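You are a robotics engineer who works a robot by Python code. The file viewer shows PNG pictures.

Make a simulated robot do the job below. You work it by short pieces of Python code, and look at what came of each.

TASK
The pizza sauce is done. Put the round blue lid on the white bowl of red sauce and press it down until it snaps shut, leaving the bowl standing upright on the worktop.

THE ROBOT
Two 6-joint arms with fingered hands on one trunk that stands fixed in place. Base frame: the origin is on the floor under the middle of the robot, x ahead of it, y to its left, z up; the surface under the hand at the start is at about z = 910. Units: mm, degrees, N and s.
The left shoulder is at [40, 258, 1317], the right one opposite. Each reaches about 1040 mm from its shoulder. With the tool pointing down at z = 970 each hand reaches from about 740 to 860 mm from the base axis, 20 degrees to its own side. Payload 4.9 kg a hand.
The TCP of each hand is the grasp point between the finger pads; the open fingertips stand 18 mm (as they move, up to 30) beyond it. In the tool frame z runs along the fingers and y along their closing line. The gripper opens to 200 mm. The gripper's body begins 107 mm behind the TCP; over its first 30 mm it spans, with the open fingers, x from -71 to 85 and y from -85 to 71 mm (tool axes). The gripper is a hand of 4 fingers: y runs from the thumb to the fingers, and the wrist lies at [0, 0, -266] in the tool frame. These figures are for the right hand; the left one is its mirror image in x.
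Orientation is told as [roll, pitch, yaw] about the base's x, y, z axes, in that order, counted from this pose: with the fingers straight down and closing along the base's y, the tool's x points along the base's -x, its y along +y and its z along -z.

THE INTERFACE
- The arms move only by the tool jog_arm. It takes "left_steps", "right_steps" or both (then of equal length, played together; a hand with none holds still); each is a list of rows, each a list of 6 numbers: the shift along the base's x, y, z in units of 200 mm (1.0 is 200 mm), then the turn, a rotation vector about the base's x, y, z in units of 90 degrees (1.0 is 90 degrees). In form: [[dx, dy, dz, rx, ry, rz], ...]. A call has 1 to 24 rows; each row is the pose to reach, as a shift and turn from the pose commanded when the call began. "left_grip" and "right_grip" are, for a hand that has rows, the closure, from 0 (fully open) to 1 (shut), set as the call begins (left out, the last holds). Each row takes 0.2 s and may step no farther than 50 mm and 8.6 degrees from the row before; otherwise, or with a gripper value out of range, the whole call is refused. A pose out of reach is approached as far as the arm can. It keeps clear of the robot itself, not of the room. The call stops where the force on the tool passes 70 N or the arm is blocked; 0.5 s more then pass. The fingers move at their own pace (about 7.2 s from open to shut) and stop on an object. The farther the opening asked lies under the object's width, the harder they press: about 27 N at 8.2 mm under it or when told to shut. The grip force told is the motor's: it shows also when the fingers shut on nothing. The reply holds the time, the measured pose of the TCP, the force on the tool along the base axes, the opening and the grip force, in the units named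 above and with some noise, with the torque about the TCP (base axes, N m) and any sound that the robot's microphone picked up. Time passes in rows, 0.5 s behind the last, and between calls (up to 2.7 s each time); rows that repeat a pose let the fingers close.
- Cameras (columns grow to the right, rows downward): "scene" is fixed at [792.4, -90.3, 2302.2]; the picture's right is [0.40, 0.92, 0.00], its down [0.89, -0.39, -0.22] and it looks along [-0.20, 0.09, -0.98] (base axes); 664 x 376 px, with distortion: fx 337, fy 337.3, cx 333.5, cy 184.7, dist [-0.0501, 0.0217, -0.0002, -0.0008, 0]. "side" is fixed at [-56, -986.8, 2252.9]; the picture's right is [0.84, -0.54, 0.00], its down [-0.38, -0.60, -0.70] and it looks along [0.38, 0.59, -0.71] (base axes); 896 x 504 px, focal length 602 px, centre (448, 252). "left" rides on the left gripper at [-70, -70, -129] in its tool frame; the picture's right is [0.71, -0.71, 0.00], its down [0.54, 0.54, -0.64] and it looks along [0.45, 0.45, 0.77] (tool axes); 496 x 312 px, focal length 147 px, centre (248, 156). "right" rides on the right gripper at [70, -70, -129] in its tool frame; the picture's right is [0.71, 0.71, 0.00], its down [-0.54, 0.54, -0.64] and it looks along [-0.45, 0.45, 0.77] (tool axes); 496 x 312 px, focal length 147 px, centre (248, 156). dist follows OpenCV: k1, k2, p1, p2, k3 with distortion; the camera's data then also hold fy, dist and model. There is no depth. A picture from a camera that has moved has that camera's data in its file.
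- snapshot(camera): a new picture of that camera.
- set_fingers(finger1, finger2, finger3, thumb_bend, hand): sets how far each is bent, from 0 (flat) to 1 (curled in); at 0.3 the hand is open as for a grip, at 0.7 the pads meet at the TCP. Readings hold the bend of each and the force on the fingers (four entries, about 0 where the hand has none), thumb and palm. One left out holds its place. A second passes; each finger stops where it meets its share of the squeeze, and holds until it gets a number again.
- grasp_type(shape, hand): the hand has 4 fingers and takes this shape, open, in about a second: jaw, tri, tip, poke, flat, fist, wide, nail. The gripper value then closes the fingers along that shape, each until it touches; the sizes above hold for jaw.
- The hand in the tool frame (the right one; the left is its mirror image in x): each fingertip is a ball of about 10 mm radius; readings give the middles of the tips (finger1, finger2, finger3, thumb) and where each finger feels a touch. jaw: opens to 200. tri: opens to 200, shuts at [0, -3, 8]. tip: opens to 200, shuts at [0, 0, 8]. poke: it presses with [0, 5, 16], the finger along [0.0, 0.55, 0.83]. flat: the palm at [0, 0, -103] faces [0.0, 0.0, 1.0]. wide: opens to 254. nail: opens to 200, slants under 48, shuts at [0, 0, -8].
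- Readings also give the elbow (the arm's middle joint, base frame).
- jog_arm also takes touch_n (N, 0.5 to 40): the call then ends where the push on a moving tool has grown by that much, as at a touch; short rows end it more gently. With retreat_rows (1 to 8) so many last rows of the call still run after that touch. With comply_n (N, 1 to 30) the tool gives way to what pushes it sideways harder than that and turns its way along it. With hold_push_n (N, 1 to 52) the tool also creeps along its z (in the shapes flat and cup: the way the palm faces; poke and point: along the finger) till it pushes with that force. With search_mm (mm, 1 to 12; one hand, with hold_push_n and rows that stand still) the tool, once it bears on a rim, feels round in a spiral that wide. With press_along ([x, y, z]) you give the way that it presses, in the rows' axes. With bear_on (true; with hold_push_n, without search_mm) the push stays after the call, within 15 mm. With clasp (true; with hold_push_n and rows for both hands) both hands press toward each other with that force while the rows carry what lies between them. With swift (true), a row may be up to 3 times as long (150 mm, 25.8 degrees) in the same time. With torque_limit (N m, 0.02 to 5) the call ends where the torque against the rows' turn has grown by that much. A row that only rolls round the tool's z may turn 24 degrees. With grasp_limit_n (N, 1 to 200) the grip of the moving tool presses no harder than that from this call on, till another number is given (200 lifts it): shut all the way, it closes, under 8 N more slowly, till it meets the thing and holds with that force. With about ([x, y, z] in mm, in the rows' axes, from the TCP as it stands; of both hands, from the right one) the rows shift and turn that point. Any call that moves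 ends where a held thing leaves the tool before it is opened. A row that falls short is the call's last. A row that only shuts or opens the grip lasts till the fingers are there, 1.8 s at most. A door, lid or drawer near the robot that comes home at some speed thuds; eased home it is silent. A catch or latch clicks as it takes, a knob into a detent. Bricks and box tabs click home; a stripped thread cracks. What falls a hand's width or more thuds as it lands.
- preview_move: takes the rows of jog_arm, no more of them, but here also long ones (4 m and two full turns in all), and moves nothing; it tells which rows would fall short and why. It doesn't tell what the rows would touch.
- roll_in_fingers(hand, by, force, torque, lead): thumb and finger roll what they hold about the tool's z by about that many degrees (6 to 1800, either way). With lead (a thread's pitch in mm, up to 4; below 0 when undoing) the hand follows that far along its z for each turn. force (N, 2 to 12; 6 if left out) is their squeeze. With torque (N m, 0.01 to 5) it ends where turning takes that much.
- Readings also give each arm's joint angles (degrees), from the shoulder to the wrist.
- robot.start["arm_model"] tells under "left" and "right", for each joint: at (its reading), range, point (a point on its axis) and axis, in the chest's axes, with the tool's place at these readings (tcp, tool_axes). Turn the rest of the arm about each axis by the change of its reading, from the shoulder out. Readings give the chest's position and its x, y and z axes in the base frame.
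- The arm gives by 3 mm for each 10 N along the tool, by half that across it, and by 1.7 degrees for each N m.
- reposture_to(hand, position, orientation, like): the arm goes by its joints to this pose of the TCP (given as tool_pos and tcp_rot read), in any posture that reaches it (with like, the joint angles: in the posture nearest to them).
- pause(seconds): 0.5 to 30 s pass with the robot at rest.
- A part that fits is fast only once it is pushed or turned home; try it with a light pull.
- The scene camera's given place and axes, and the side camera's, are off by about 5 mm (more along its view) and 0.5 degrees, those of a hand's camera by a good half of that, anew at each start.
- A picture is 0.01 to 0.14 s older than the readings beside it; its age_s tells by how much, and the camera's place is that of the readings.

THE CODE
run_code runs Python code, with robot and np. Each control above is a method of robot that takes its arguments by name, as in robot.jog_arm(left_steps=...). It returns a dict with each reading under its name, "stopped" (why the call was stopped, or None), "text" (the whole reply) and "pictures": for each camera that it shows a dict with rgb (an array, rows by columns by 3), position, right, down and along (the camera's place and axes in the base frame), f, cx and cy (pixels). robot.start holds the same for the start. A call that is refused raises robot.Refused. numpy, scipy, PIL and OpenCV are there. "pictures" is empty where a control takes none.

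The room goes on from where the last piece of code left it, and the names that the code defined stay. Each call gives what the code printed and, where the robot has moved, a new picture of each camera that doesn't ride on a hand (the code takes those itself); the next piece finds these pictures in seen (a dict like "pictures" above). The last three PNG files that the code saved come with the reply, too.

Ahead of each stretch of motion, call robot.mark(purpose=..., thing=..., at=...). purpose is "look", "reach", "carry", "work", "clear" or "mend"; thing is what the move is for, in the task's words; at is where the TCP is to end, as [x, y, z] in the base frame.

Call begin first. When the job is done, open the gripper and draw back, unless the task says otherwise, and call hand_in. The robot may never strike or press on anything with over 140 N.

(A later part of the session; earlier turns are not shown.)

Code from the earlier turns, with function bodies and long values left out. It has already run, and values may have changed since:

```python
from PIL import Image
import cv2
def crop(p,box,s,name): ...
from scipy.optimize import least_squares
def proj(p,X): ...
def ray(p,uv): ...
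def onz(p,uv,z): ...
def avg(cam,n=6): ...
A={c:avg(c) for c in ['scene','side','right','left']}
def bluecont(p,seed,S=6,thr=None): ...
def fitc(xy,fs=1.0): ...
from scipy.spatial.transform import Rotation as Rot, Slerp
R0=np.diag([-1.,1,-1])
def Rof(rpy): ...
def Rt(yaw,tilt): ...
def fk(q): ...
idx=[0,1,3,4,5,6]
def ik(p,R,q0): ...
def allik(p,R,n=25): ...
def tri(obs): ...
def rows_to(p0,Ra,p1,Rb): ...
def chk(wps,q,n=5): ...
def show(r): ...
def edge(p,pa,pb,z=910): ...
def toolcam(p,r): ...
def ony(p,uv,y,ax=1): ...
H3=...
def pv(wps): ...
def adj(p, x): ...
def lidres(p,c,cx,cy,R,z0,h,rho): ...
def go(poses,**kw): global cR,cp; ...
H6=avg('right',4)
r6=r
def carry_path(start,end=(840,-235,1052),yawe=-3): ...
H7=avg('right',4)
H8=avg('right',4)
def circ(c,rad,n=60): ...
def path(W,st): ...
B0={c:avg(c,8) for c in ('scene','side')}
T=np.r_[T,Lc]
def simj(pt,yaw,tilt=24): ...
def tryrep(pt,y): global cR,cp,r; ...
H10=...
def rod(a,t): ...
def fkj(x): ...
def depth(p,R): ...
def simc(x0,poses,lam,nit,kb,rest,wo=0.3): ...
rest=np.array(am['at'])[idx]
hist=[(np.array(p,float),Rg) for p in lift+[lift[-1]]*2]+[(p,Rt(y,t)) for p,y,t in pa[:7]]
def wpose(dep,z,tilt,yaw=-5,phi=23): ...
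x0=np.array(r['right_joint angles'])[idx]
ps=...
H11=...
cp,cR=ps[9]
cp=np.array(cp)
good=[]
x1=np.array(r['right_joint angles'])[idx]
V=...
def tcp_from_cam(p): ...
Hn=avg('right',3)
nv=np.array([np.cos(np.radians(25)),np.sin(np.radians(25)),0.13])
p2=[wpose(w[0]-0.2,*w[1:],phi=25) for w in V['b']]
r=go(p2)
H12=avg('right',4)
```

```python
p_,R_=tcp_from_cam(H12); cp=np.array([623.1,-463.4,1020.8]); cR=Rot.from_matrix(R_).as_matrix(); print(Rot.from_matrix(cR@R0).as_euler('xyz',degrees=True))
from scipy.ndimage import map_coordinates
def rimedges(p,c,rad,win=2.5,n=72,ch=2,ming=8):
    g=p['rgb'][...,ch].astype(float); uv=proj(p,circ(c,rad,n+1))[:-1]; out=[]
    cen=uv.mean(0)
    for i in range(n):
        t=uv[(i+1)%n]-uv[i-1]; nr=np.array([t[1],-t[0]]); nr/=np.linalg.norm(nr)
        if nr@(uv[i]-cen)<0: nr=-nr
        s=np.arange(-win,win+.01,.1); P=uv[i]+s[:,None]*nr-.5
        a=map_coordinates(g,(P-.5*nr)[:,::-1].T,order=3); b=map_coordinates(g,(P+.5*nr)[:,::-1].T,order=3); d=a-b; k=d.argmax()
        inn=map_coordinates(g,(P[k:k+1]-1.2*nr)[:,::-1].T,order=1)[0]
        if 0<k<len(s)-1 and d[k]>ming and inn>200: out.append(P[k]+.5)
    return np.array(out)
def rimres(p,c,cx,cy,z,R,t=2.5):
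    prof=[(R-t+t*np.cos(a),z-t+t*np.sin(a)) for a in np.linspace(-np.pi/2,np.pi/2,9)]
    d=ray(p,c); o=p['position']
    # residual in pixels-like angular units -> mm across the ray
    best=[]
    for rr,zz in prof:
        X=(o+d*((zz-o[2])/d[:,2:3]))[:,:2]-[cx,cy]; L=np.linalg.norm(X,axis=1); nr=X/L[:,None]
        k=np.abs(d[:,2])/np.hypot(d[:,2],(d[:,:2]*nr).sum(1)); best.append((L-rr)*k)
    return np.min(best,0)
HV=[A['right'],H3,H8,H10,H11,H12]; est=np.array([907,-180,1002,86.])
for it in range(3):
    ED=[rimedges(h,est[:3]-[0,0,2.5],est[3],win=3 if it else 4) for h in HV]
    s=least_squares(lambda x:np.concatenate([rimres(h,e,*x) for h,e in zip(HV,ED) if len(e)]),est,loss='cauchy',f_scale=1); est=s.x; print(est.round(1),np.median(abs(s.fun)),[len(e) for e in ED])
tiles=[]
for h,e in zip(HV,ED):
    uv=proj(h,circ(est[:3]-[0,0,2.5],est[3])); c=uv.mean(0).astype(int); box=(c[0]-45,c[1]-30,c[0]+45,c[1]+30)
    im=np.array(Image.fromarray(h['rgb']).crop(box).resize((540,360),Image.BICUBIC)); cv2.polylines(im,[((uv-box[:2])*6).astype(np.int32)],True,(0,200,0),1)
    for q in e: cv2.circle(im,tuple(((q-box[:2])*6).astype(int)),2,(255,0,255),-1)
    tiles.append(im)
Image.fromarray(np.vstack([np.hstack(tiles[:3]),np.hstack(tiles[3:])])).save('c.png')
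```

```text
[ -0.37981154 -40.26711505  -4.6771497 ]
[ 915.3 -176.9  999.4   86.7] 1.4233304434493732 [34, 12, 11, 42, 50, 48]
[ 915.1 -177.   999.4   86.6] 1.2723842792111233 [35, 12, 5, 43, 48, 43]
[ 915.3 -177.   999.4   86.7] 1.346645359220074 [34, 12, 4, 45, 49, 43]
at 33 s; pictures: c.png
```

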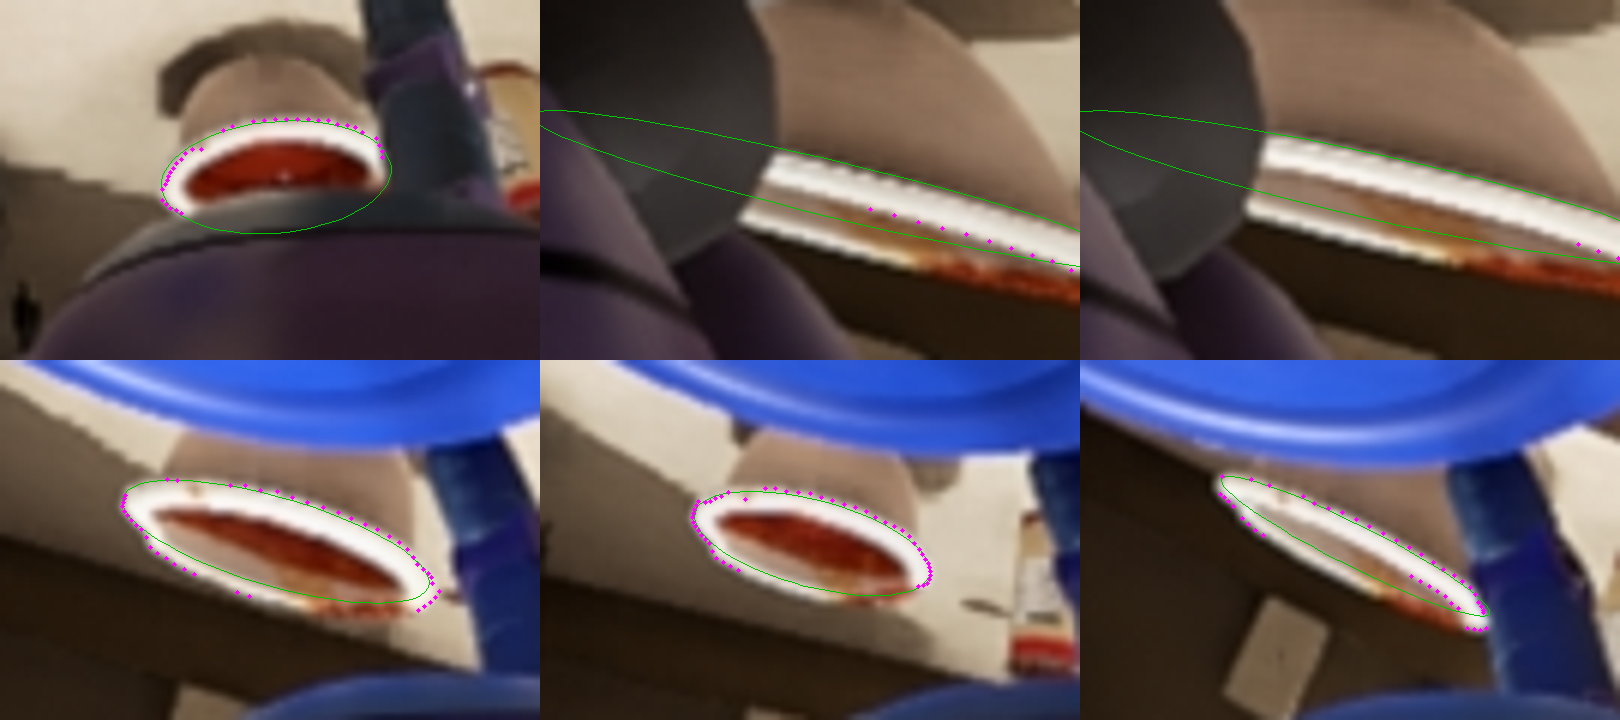

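```python
pa=path([[*cp,-4.7,40.3],[700,-385,1048,-3,32],[800,-272,1066,1,25.5],[865,-212,1067,3.5,24],[906,-178,1060,5,24]],[8,18,30,40,45,45,45,45,42,36,28,18,8])
pv(pa)
q=np.array(r['right_joint angles'])
for p,y,t in pa: q,e=ik(p,Rt(y,t),q); print(p.round(),q[idx].round(),round(e,1),round(depth(p,Rt(y,t))))
robot.mark(purpose='carry',thing='round blue lid',at=[907,-178,1015])
r=go([(p,Rt(y,t)) for p,y,t in pa])
H13=avg('right',6); r13=r; crop(H13,(0,0,496,312),3,'c.png')
B3={c:avg(c,8) for c in ('scene','side')}
crop(B3['scene'],(285,268,355,338),14,'a.png'); crop(B3['side'],(530,200,640,310),9,'b.png')
```

```text
every row is in reach
[ 629. -458. 1023.] [  7.  53. 115.  68. -90. -38.] 0.0 39
[ 641. -446. 1028.] [ 12.  46. 114.  68. -99. -39.] 0.0 58
[ 661. -425. 1036.] [  20.   36.  110.   68. -111.  -39.] 0.0 90
[ 688. -397. 1045.] [  27.   26.  105.   65. -121.  -40.] 0.0 133
[ 718. -365. 1052.] [  34.   17.   98.   61. -127.  -41.] 0.0 180
[ 747. -331. 1059.] [  40.   10.   91.   56. -129.  -42.] 0.0 228
[ 777. -297. 1064.] [  45.    5.   83.   51. -128.  -45.] 0.0 275
[ 807. -265. 1066.] [  51.    1.   74.   45. -124.  -48.] 0.0 321
[ 838. -236. 1067.] [  56.   -2.   64.   39. -118.  -52.] 0.0 364
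[ 865. -212. 1067.] [  62.   -4.   53.   35. -111.  -55.] 0.0 400
[ 886. -194. 1065.] [  67.   -5.   44.   31. -104.  -58.] 0.0 427
[ 900. -183. 1061.] [ 71.  -5.  35.  28. -98. -60.] 0.0 444
[ 906. -178. 1060.] [ 73.  -6.  30.  27. -95. -61.] 0.0 452
stopped: None
t: 36.0
right_tool_pos: [905.3, -177.0, 1061.3]
right_tcp_rot: [0.1, -23.7, 4.9]
right_contact_force: [0.5, 0.2, -0.6]
right_moment: [-0.04, 0.03, -0.01]
right_width: 179.7
right_gripper_force: 13.7
right_shape: tip
right_bend: [0.27, 0.36, 0.26, 0.33]
right_finger forces: [0.1, 11.5, 0.0, 0.0, 12.4, 0.0]
right_fingertips: [[115.6, 0.1, 5.4], [-0.9, 94.6, 8.6], [-115.1, 0.7, 7.0], [-0.2, -98.4, 9.0]]
right_touch: [-, [-0.1, 87.8, 11.9], -, [0.3, -91.9, 12.0]]
right_joint angles: [73.6, -5.7, 0.0, 29.6, 27.2, -95.4, -61.0]
right_elbow: [407.6, -221.5, 1241.8]
right joints allow a turn about the tool's z of: [230.0, -110.0]
at 36 s; pictures: scene, side, c.png, a.png, b.png
```

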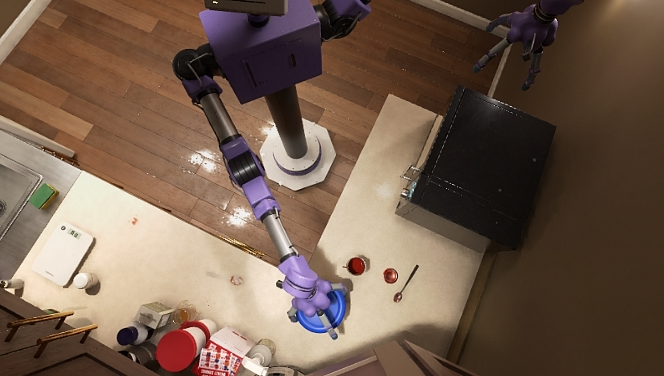

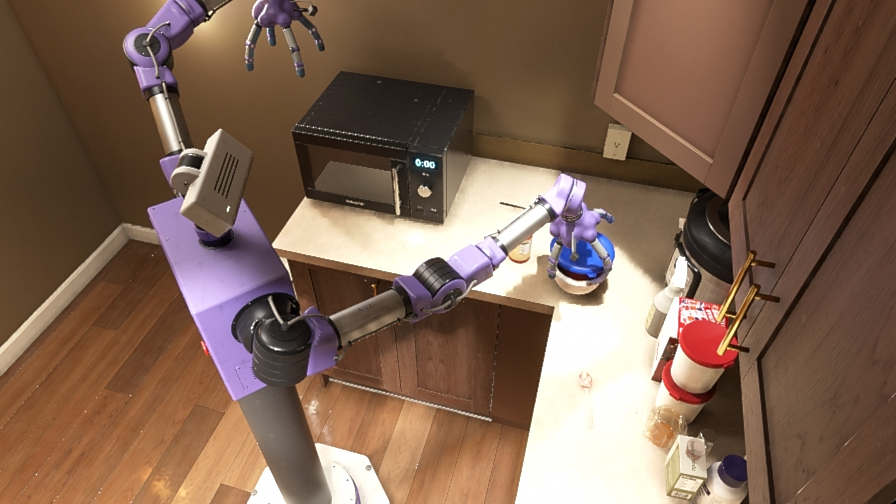

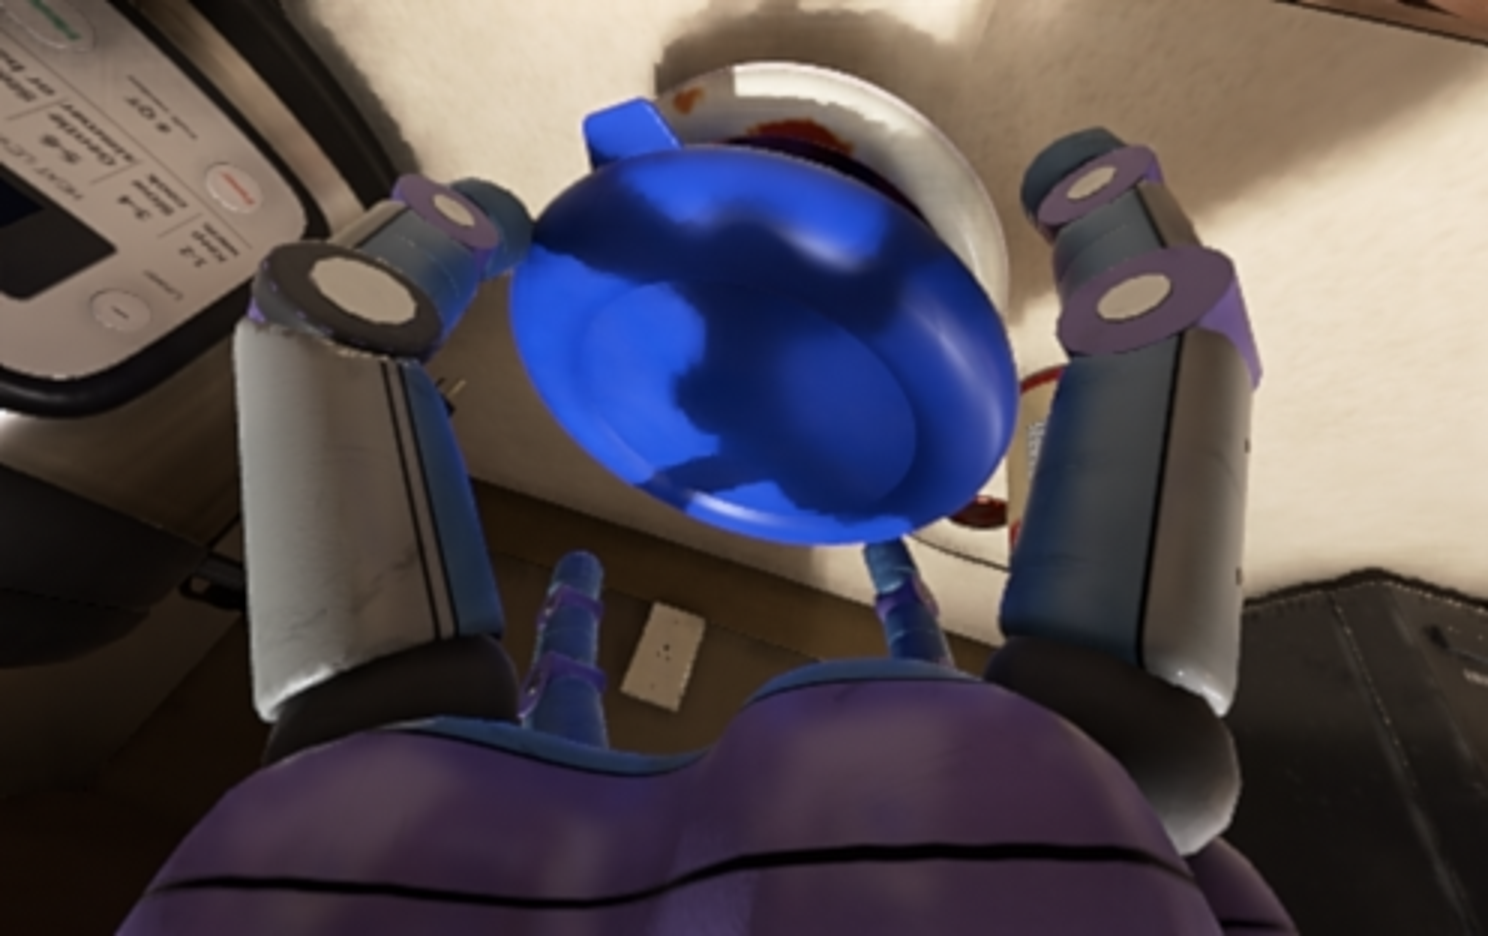

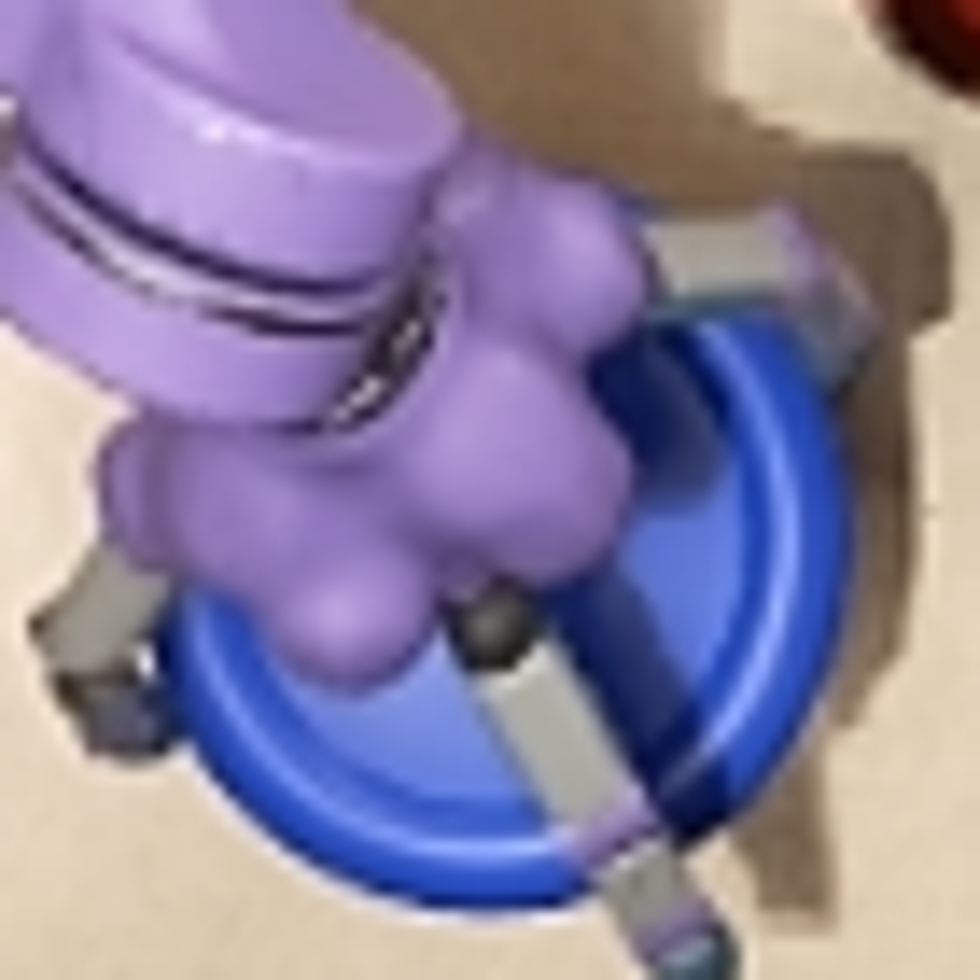

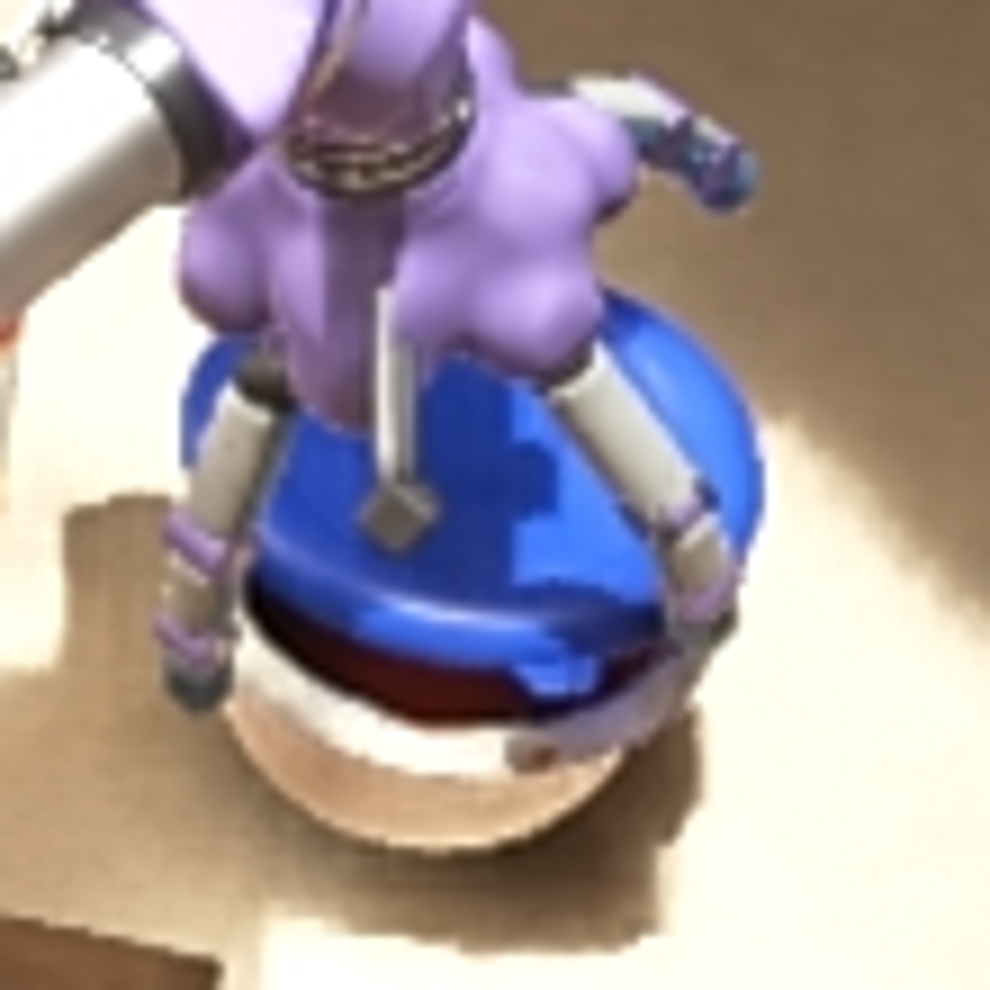

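```python
def edges(p,g,c,rad,angs,win,ming,absd=False):
    out=[]
    for a in np.radians(angs):
        f=lambda a,rr: proj(p,[c[0]+rr*np.cos(a),c[1]+rr*np.sin(a),c[2]])[0]
        u=f(a,rad); t=f(a+.01,rad)-f(a-.01,rad); nr=np.array([t[1],-t[0]]); nr/=np.linalg.norm(nr)
        if nr@(f(a,rad+1)-u)<0: nr=-nr
        s=np.arange(-win,win+.01,.05); P=u+s[:,None]*nr-.5
        d=map_coordinates(g,(P-.5*nr)[:,::-1].T,order=3,prefilter=False)-map_coordinates(g,(P+.5*nr)[:,::-1].T,order=3,prefilter=False)
        if absd: d=abs(d)
        k=d.argmax()
        if 0<k<len(s)-1 and d[k]>ming: out.append(P[k]+.5)
    return np.array(out)
def tile(p,box,s,pts):
    im=np.array(Image.fromarray(p['rgb']).crop(box).resize(((box[2]-box[0])*s,(box[3]-box[1])*s),Image.BICUBIC))
    for q in pts: cv2.circle(im,tuple(((q-box[:2])*s).astype(int)),2,(0,255,0),-1)
    return im
pt13,R13=tcp_from_cam(H13); print(pt13,Rot.from_matrix(R13@R0).as_euler('xyz',degrees=True)); p6,R6=tcp_from_cam(H6); print(p6,Rot.from_matrix(R6@R0).as_euler('xyz',degrees=True))
zl=pt13[2]-(p6[2]-910)
ch=lambda p,i:p['rgb'][...,i].astype(float)
# scene
eb=edges(B0['scene'],ch(B0['scene'],2),[916,-201,1000],86.3,np.arange(0,360,5),1.5,5); fb=fitc(onz(B0['scene'],eb,998)[:,:2]); print('scene bowl',fb,len(eb))
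p=B3['scene']; c0_=onz(p,np.array([503,548])/14+[285,268],zl+2)[0]
el=edges(p,-ch(p,0),c0_,90,np.r_[np.arange(-72,-5,3),np.arange(20,86,3)],2,15); xy=onz(p,el,zl+2)[:,:2]; fl=fitc(xy); print('scene lid',fl,len(el))
for Rr in (89.5,90,90.5): print('  R',Rr,least_squares(lambda c:np.linalg.norm(xy-c,axis=1)-Rr,fl[0][:2],loss='cauchy').x-fb[0][:2])
Image.fromarray(np.hstack([tile(B0['scene'],(285,268,355,338),10,eb),tile(p,(285,268,355,338),10,el)])).save('a.png')
# hand camera
c13=bluecont(H13,(250,150),thr=35)+.5
s=least_squares(lambda x:lidres(H13,c13[::10],x[0],x[1],x[2],zl+2,14,12),[909,-179,90],loss='cauchy',f_scale=.7); print('hand lid',s.x,np.median(abs(s.fun)))
s=least_squares(lambda x:lidres(H13,c13[::10],x[0],x[1],90,x[2],x[3],x[4]),[909,-179,zl,14,12],loss='cauchy',f_scale=.7); print('hand lid',s.x,zl,np.median(abs(s.fun)))
hb=np.array([(660,99),(685,79),(720,66),(775,61),(830,70),(880,91),(925,123),(960,160),(985,200),(1002,245),(1010,290)])/3
for z in (992,996,1000,1004): 
    xy=onz(H13,hb,z)[:,:2]; print(z,fitc(xy),least_squares(lambda c:np.linalg.norm(xy-c,axis=1)-86.5,[910,-180]).x)
Image.fromarray(tile(H13,(200,10,350,125),9,hb)).save('c.png')
```

```text
[ 905.17698344 -174.38177112 1060.60861872] [  0.10209841 -23.6380919    4.82497134]
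[ 527.584178   -612.75817008  928.65641352] [ 4.13445289e-02 -2.41331294e+01 -4.84463473e+01]
scene bowl (array([ 916.37171654, -200.42604153,   84.9900025 ]), np.float64(0.5779523809360114)) 72
scene lid (array([ 920.15810449, -197.46176607,   92.01749938]), np.float64(0.20686239269352313)) 42
  R 89.5 [6.96731644 3.01831199]
  R 90 [6.36297666 2.98451213]
  R 90.5 [5.74662317 2.96980373]
hand lid [ 910.10016213 -175.89768017   90.98131236] 1.9749787175585567
hand lid [ 908.90740319 -176.70196803 1044.76048153   14.52505831   12.63346834] 1041.9522052000002 1.9773177855092285
992 (array([ 911.58467233, -177.9374782 ,   91.6922726 ]), np.float64(0.4023996199859141)) [ 906.2272058  -180.37574258]
996 (array([ 908.65794638, -179.8428503 ,   89.38334684]), np.float64(0.39552204044332484)) [ 905.6155368  -181.02122972]
1000 (array([ 905.72876556, -181.75016861,   87.07153687]), np.float64(0.3883997205546592)) [ 904.9934081  -181.67455315]
1004 (array([ 902.79700187, -183.65955897,   84.75667909]), np.float64(0.3810175300403671)) [ 904.36030136 -182.33592477]
at 36 s; pictures: a.png, c.png
```

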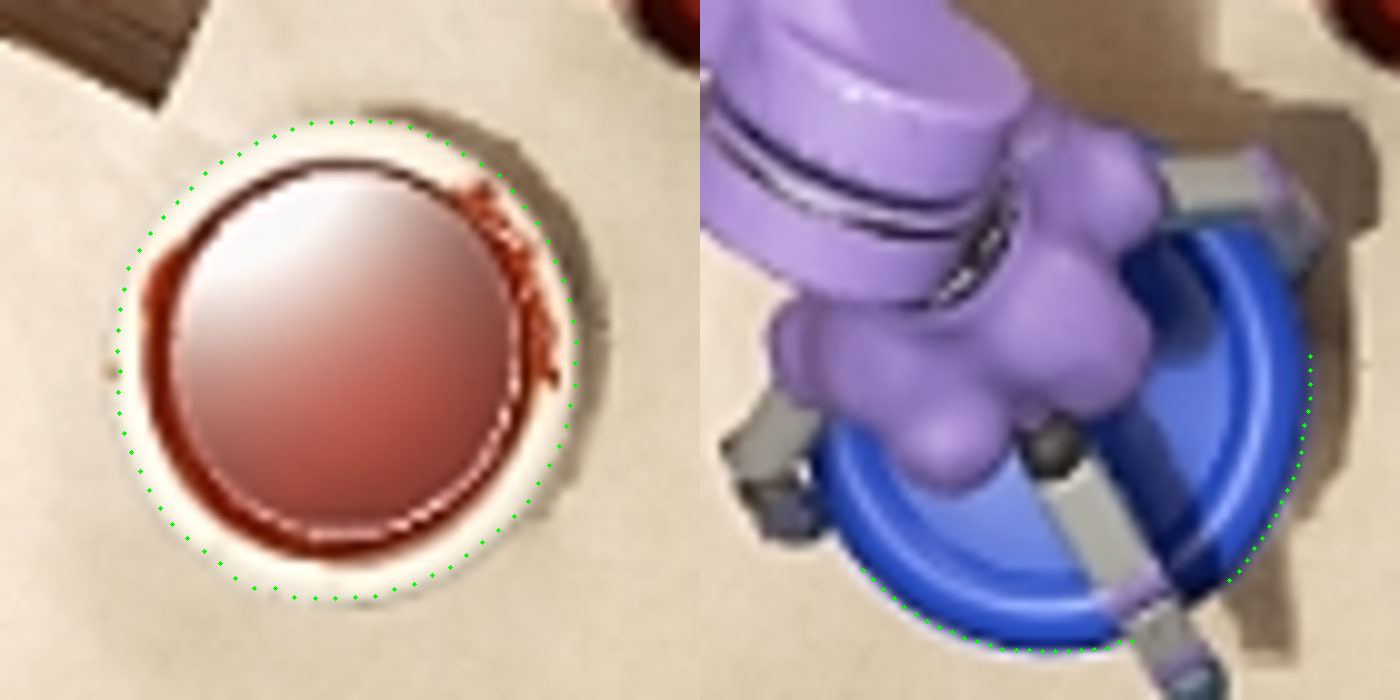

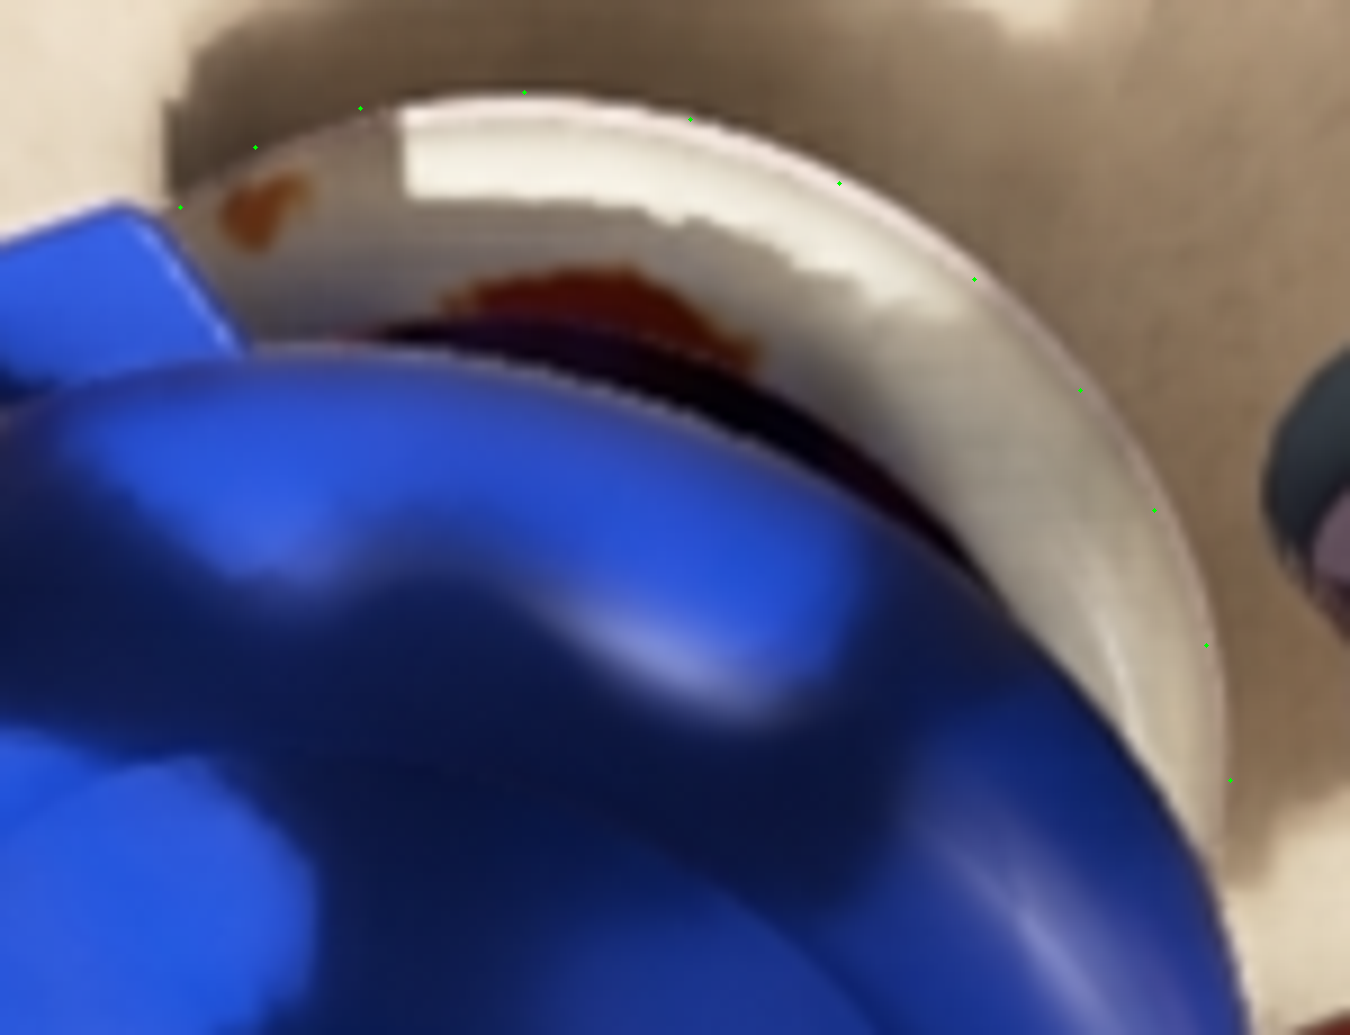

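```python
p=B3['side']; print('lid u-extent',[ (f(proj(p,circ([909.5,-176.3,zl+3],90,360))[:,0])-530)*9 for f in (min,max)],' seen 181 766')
print('bowl inner u-extent',[ (f(proj(p,circ([905.5,-180.5,1001],70.5,360))[:,0])-540)*12 for f in (min,max)],' seen 178 772')
print('bowl stain',tri([(H13,np.array([262,212])/9+[200,10]),(H10,np.array([748,565])/3)]),tri([(H13,np.array([262,212])/9+[200,10]),(A['side'],np.array([608,649])/12+[540,230])]))
# sauce circle in the scene picture
p=B0['scene']; es=edges(p,ch(p,2),[917,-202,975],64,np.arange(0,360,6),2,8)
for z in (965,975,985): print('sauce',z,fitc(onz(p,es,z)[:,:2]))
eb2=edges(H13,ch(H13,2),[906,-181,998],88,np.arange(140,250,3),2.5,3); print(len(eb2))
for z in (996,998,1000):
    xy=onz(H13,eb2,z)[:,:2]; print(z,fitc(xy),[least_squares(lambda c:np.linalg.norm(xy-c,axis=1)-Rr,[910,-180],loss='cauchy').x.round(1) for Rr in (86,87,88)])
c12=bluecont(H12,(250,130),thr=35)+.5
s=least_squares(lambda x:lidres(H13,c12[::10],x[0],x[1],90,x[2],x[3],x[4]),[909,-179,zl,14,12],loss='cauchy',f_scale=.7); print('hand lid',s.x,zl,np.median(abs(s.fun)))
```

```text
lid u-extent [np.float64(179.72394757808274), np.float64(759.7768799942132)]  seen 181 766
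bowl inner u-extent [np.float64(177.5030742404415), np.float64(773.3793790590817)]  seen 178 772
bowl stain (array([ 875.88211975, -259.37594411, 1001.90660133]), [np.float64(1.7), np.float64(0.5)]) (array([ 877.42365753, -258.61752579,  998.33666834]), [np.float64(0.8), np.float64(0.3)])
sauce 965 (array([ 919.07869518, -203.08601018,   66.66955144]), np.float64(0.3061510257981155))
sauce 975 (array([ 918.13150333, -202.24283123,   66.17100526]), np.float64(0.3039102056170293))
sauce 985 (array([ 917.18430937, -201.39964779,   65.67245943]), np.float64(0.3016685992667689))
34
996 (array([ 906.48815062, -179.82843851,   88.11002071]), np.float64(0.10219219171943195)) [array([ 904.3, -180.7]), array([ 905.3, -180.3]), array([ 906.4, -179.9])]
998 (array([ 905.06167722, -180.78546101,   86.97722757]), np.float64(0.10061509675579572)) [array([ 904. , -181.2]), array([ 905.1, -180.8]), array([ 906.1, -180.4])]
1000 (array([ 903.63519487, -181.74249314,   85.84442241]), np.float64(0.10015903967155282)) [array([ 903.8, -181.7]), array([ 904.8, -181.3]), array([ 905.9, -180.9])]
hand lid [ 907.76731241 -175.87176773 1045.76910188   12.9501957    12.06558606] 1041.9522052000002 1.1943779821877598
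at 36 s; pictures: none, as the robot has not moved
```

```python
Rb=Rt(5,24.4)
r=go([([904.5,-179.4,1055],Rt(5,24.1)),([902.6,-181.1,1045],Rt(5,24.3)),([901.7,-181.9,1036],Rb),([901.6,-182,1031],Rb)])
H14=avg('right',6); r14=r; crop(H14,(0,0,496,312),3,'c.png')
B4={c:avg(c,8) for c in ('scene','side')}
crop(B4['side'],(530,200,640,310),9,'b.png')
pt14,R14=tcp_from_cam(H14); print(pt14)
def scenelid(p,z):
    c0_=[916,-201,z]
    el=edges(p,-ch(p,0),c0_,91,np.r_[np.arange(-72,-5,3),np.arange(20,86,3)],2.5,15); xy=onz(p,el,z)[:,:2]; fl=fitc(xy)
    print('scene lid',fl,[least_squares(lambda c:np.linalg.norm(xy-c,axis=1)-Rr,fl[0][:2],loss='cauchy').x.round(1) for Rr in (90,91)])
    Image.fromarray(tile(p,(285,268,355,338),12,el)).save('a.png')
scenelid(B4['scene'],1015)
p=B4['side']; print('centred lid u-extent',[ (f(proj(p,circ([905.5,-180.5,1016],90.7,360))[:,0])-530)*9 for f in (min,max)])
```

```text
stopped: None
t: 37.2
right_tool_pos: [902.3, -181.8, 1030.8]
right_tcp_rot: [-0.1, -24.1, 4.9]
right_contact_force: [-0.3, -0.3, -0.4]
right_moment: [0.0, 0.03, -0.01]
right_width: 179.7
right_gripper_force: 13.9
right_shape: tip
right_bend: [0.27, 0.36, 0.26, 0.33]
right_finger forces: [0.1, 11.5, 0.0, 0.0, 12.4, 0.1]
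right_fingertips: [[115.6, 0.1, 5.4], [-0.9, 94.6, 8.6], [-115.1, 0.7, 7.0], [-0.2, -98.4, 9.0]]
right_touch: [-, [0.7, 88.3, 11.9], -, [-0.3, -92.0, 11.2]]
right_joint angles: [69.5, -5.3, 0.0, 33.3, 26.4, -94.1, -62.1]
right_elbow: [399.0, -222.4, 1216.1]
right joints allow a turn about the tool's z of: [230.0, -110.0]
[ 902.39359424 -182.15241528 1030.95783016]
scene lid (array([ 917.27938612, -203.83673984,   92.28853457]), np.float64(0.20530125400837562)) [array([ 920.2, -203.8]), array([ 919. , -203.8])]
centred lid u-extent [np.float64(165.206650343447), np.float64(743.9656018578858)]
at 37 s; pictures: scene, side, c.png, b.png, a.png
```

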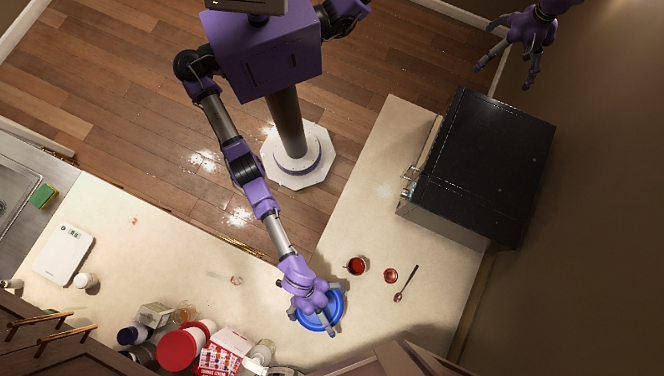

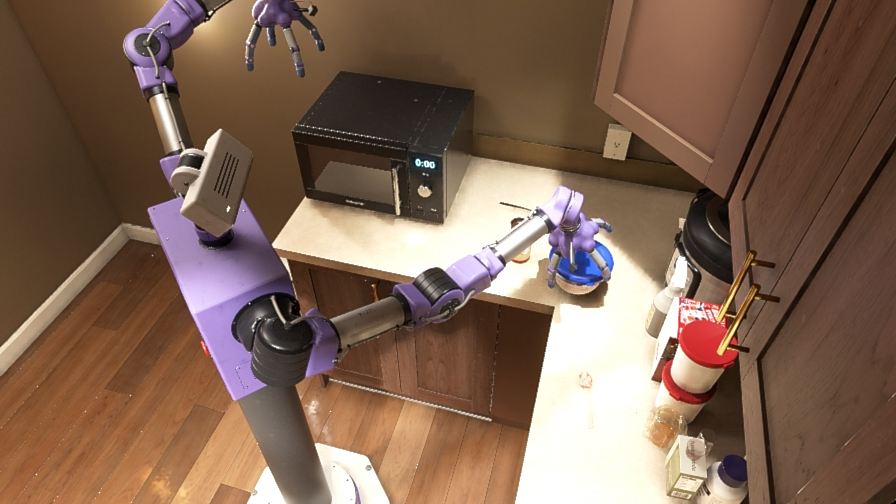

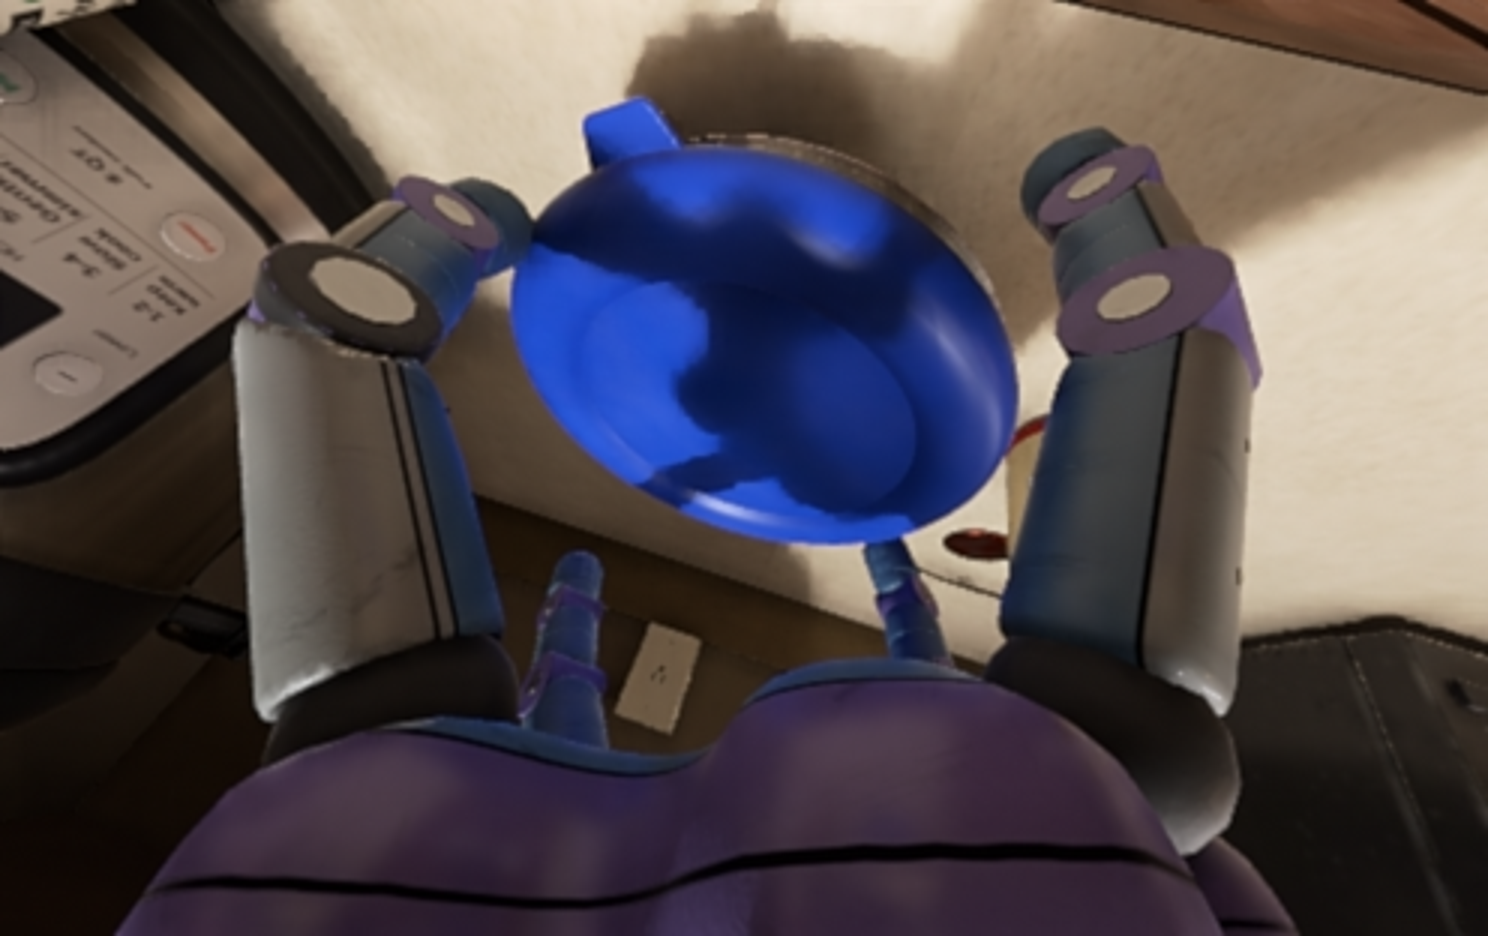

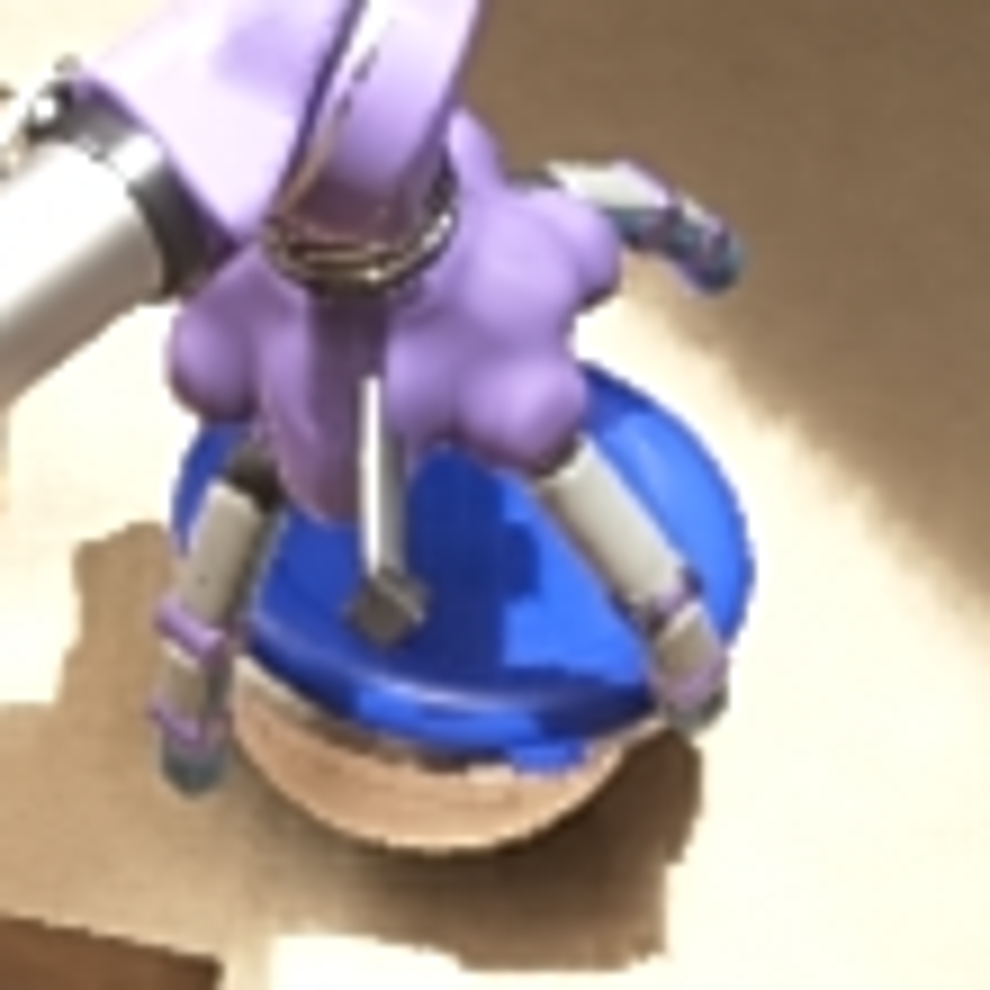

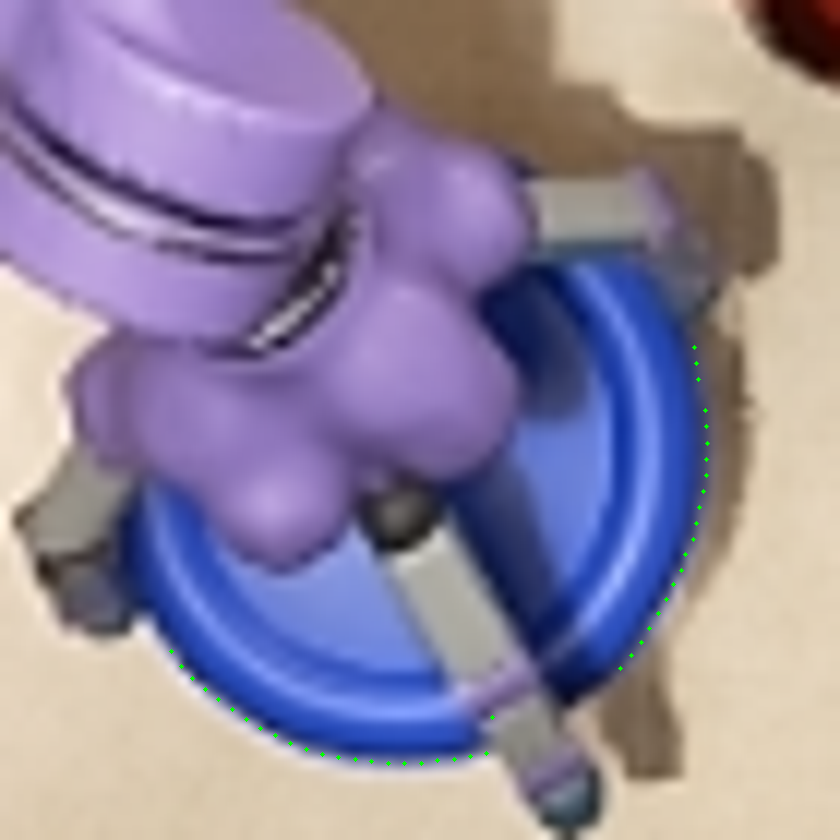

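```python
r=go([([900.8,-179.8,1028.5],Rb)]+[([900.6,-179.6,z],Rb) for z in (1026,1023.5,1021,1019,1017,1015,1013,1011,1009,1007)],touch_n=5)
H15=avg('right',6); r15=r; crop(H15,(0,0,496,312),3,'c.png')
B5={c:avg(c,8) for c in ('scene','side')}
crop(B5['side'],(530,200,640,310),9,'b.png')
pt15,R15=tcp_from_cam(H15); print(pt15)
scenelid(B5['scene'],pt15[2]-16)
p=B4['side']; print('centred lid u-extent',[ (f(proj(p,circ([905.5,-180.5,pt15[2]-15],90.7,360))[:,0])-530)*9 for f in (min,max)])
```

```text
stopped: stopped in row 11 (right hand): the force on the tool changed by as much as was asked; the commanded pose now lies on the row's line, as far along as the tool got
t: 40.0
right_tool_pos: [900.3, -180.8, 1014.5]
right_tcp_rot: [0.2, -24.3, 4.9]
right_contact_force: [-0.9, -0.4, 2.5]
right_moment: [0.1, 0.01, 0.03]
right_width: 179.7
right_gripper_force: 14.3
right_shape: tip
right_bend: [0.27, 0.36, 0.26, 0.33]
right_finger forces: [0.0, 11.6, 0.0, 0.0, 12.1, 0.0]
right_fingertips: [[115.6, 0.1, 5.4], [-1.6, 94.7, 9.5], [-115.1, 0.7, 7.0], [-0.2, -98.4, 9.0]]
right_touch: [-, [-0.1, 87.8, 11.9], -, [-0.3, -93.3, 10.1]]
right_joint angles: [68.0, -5.4, 0.0, 33.6, 25.8, -92.4, -62.8]
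right_elbow: [398.0, -225.4, 1206.1]
right joints allow a turn about the tool's z of: [230.0, -110.0]
stopped in row 11 (right hand): the force on the tool changed by as much as was asked; the commanded pose now lies on the row's line, as far along as the tool got
[ 899.45679352 -179.71979776 1014.4329648 ]
scene lid (array([ 917.38239826, -201.98513189,   91.56646709]), np.float64(0.16003223673300226)) [array([ 919.4, -202. ]), array([ 918.1, -202. ])]
centred lid u-extent [np.float64(159.09607439460865), np.float64(733.824750789287)]
at 40 s; pictures: scene, side, c.png, b.png, a.png
```

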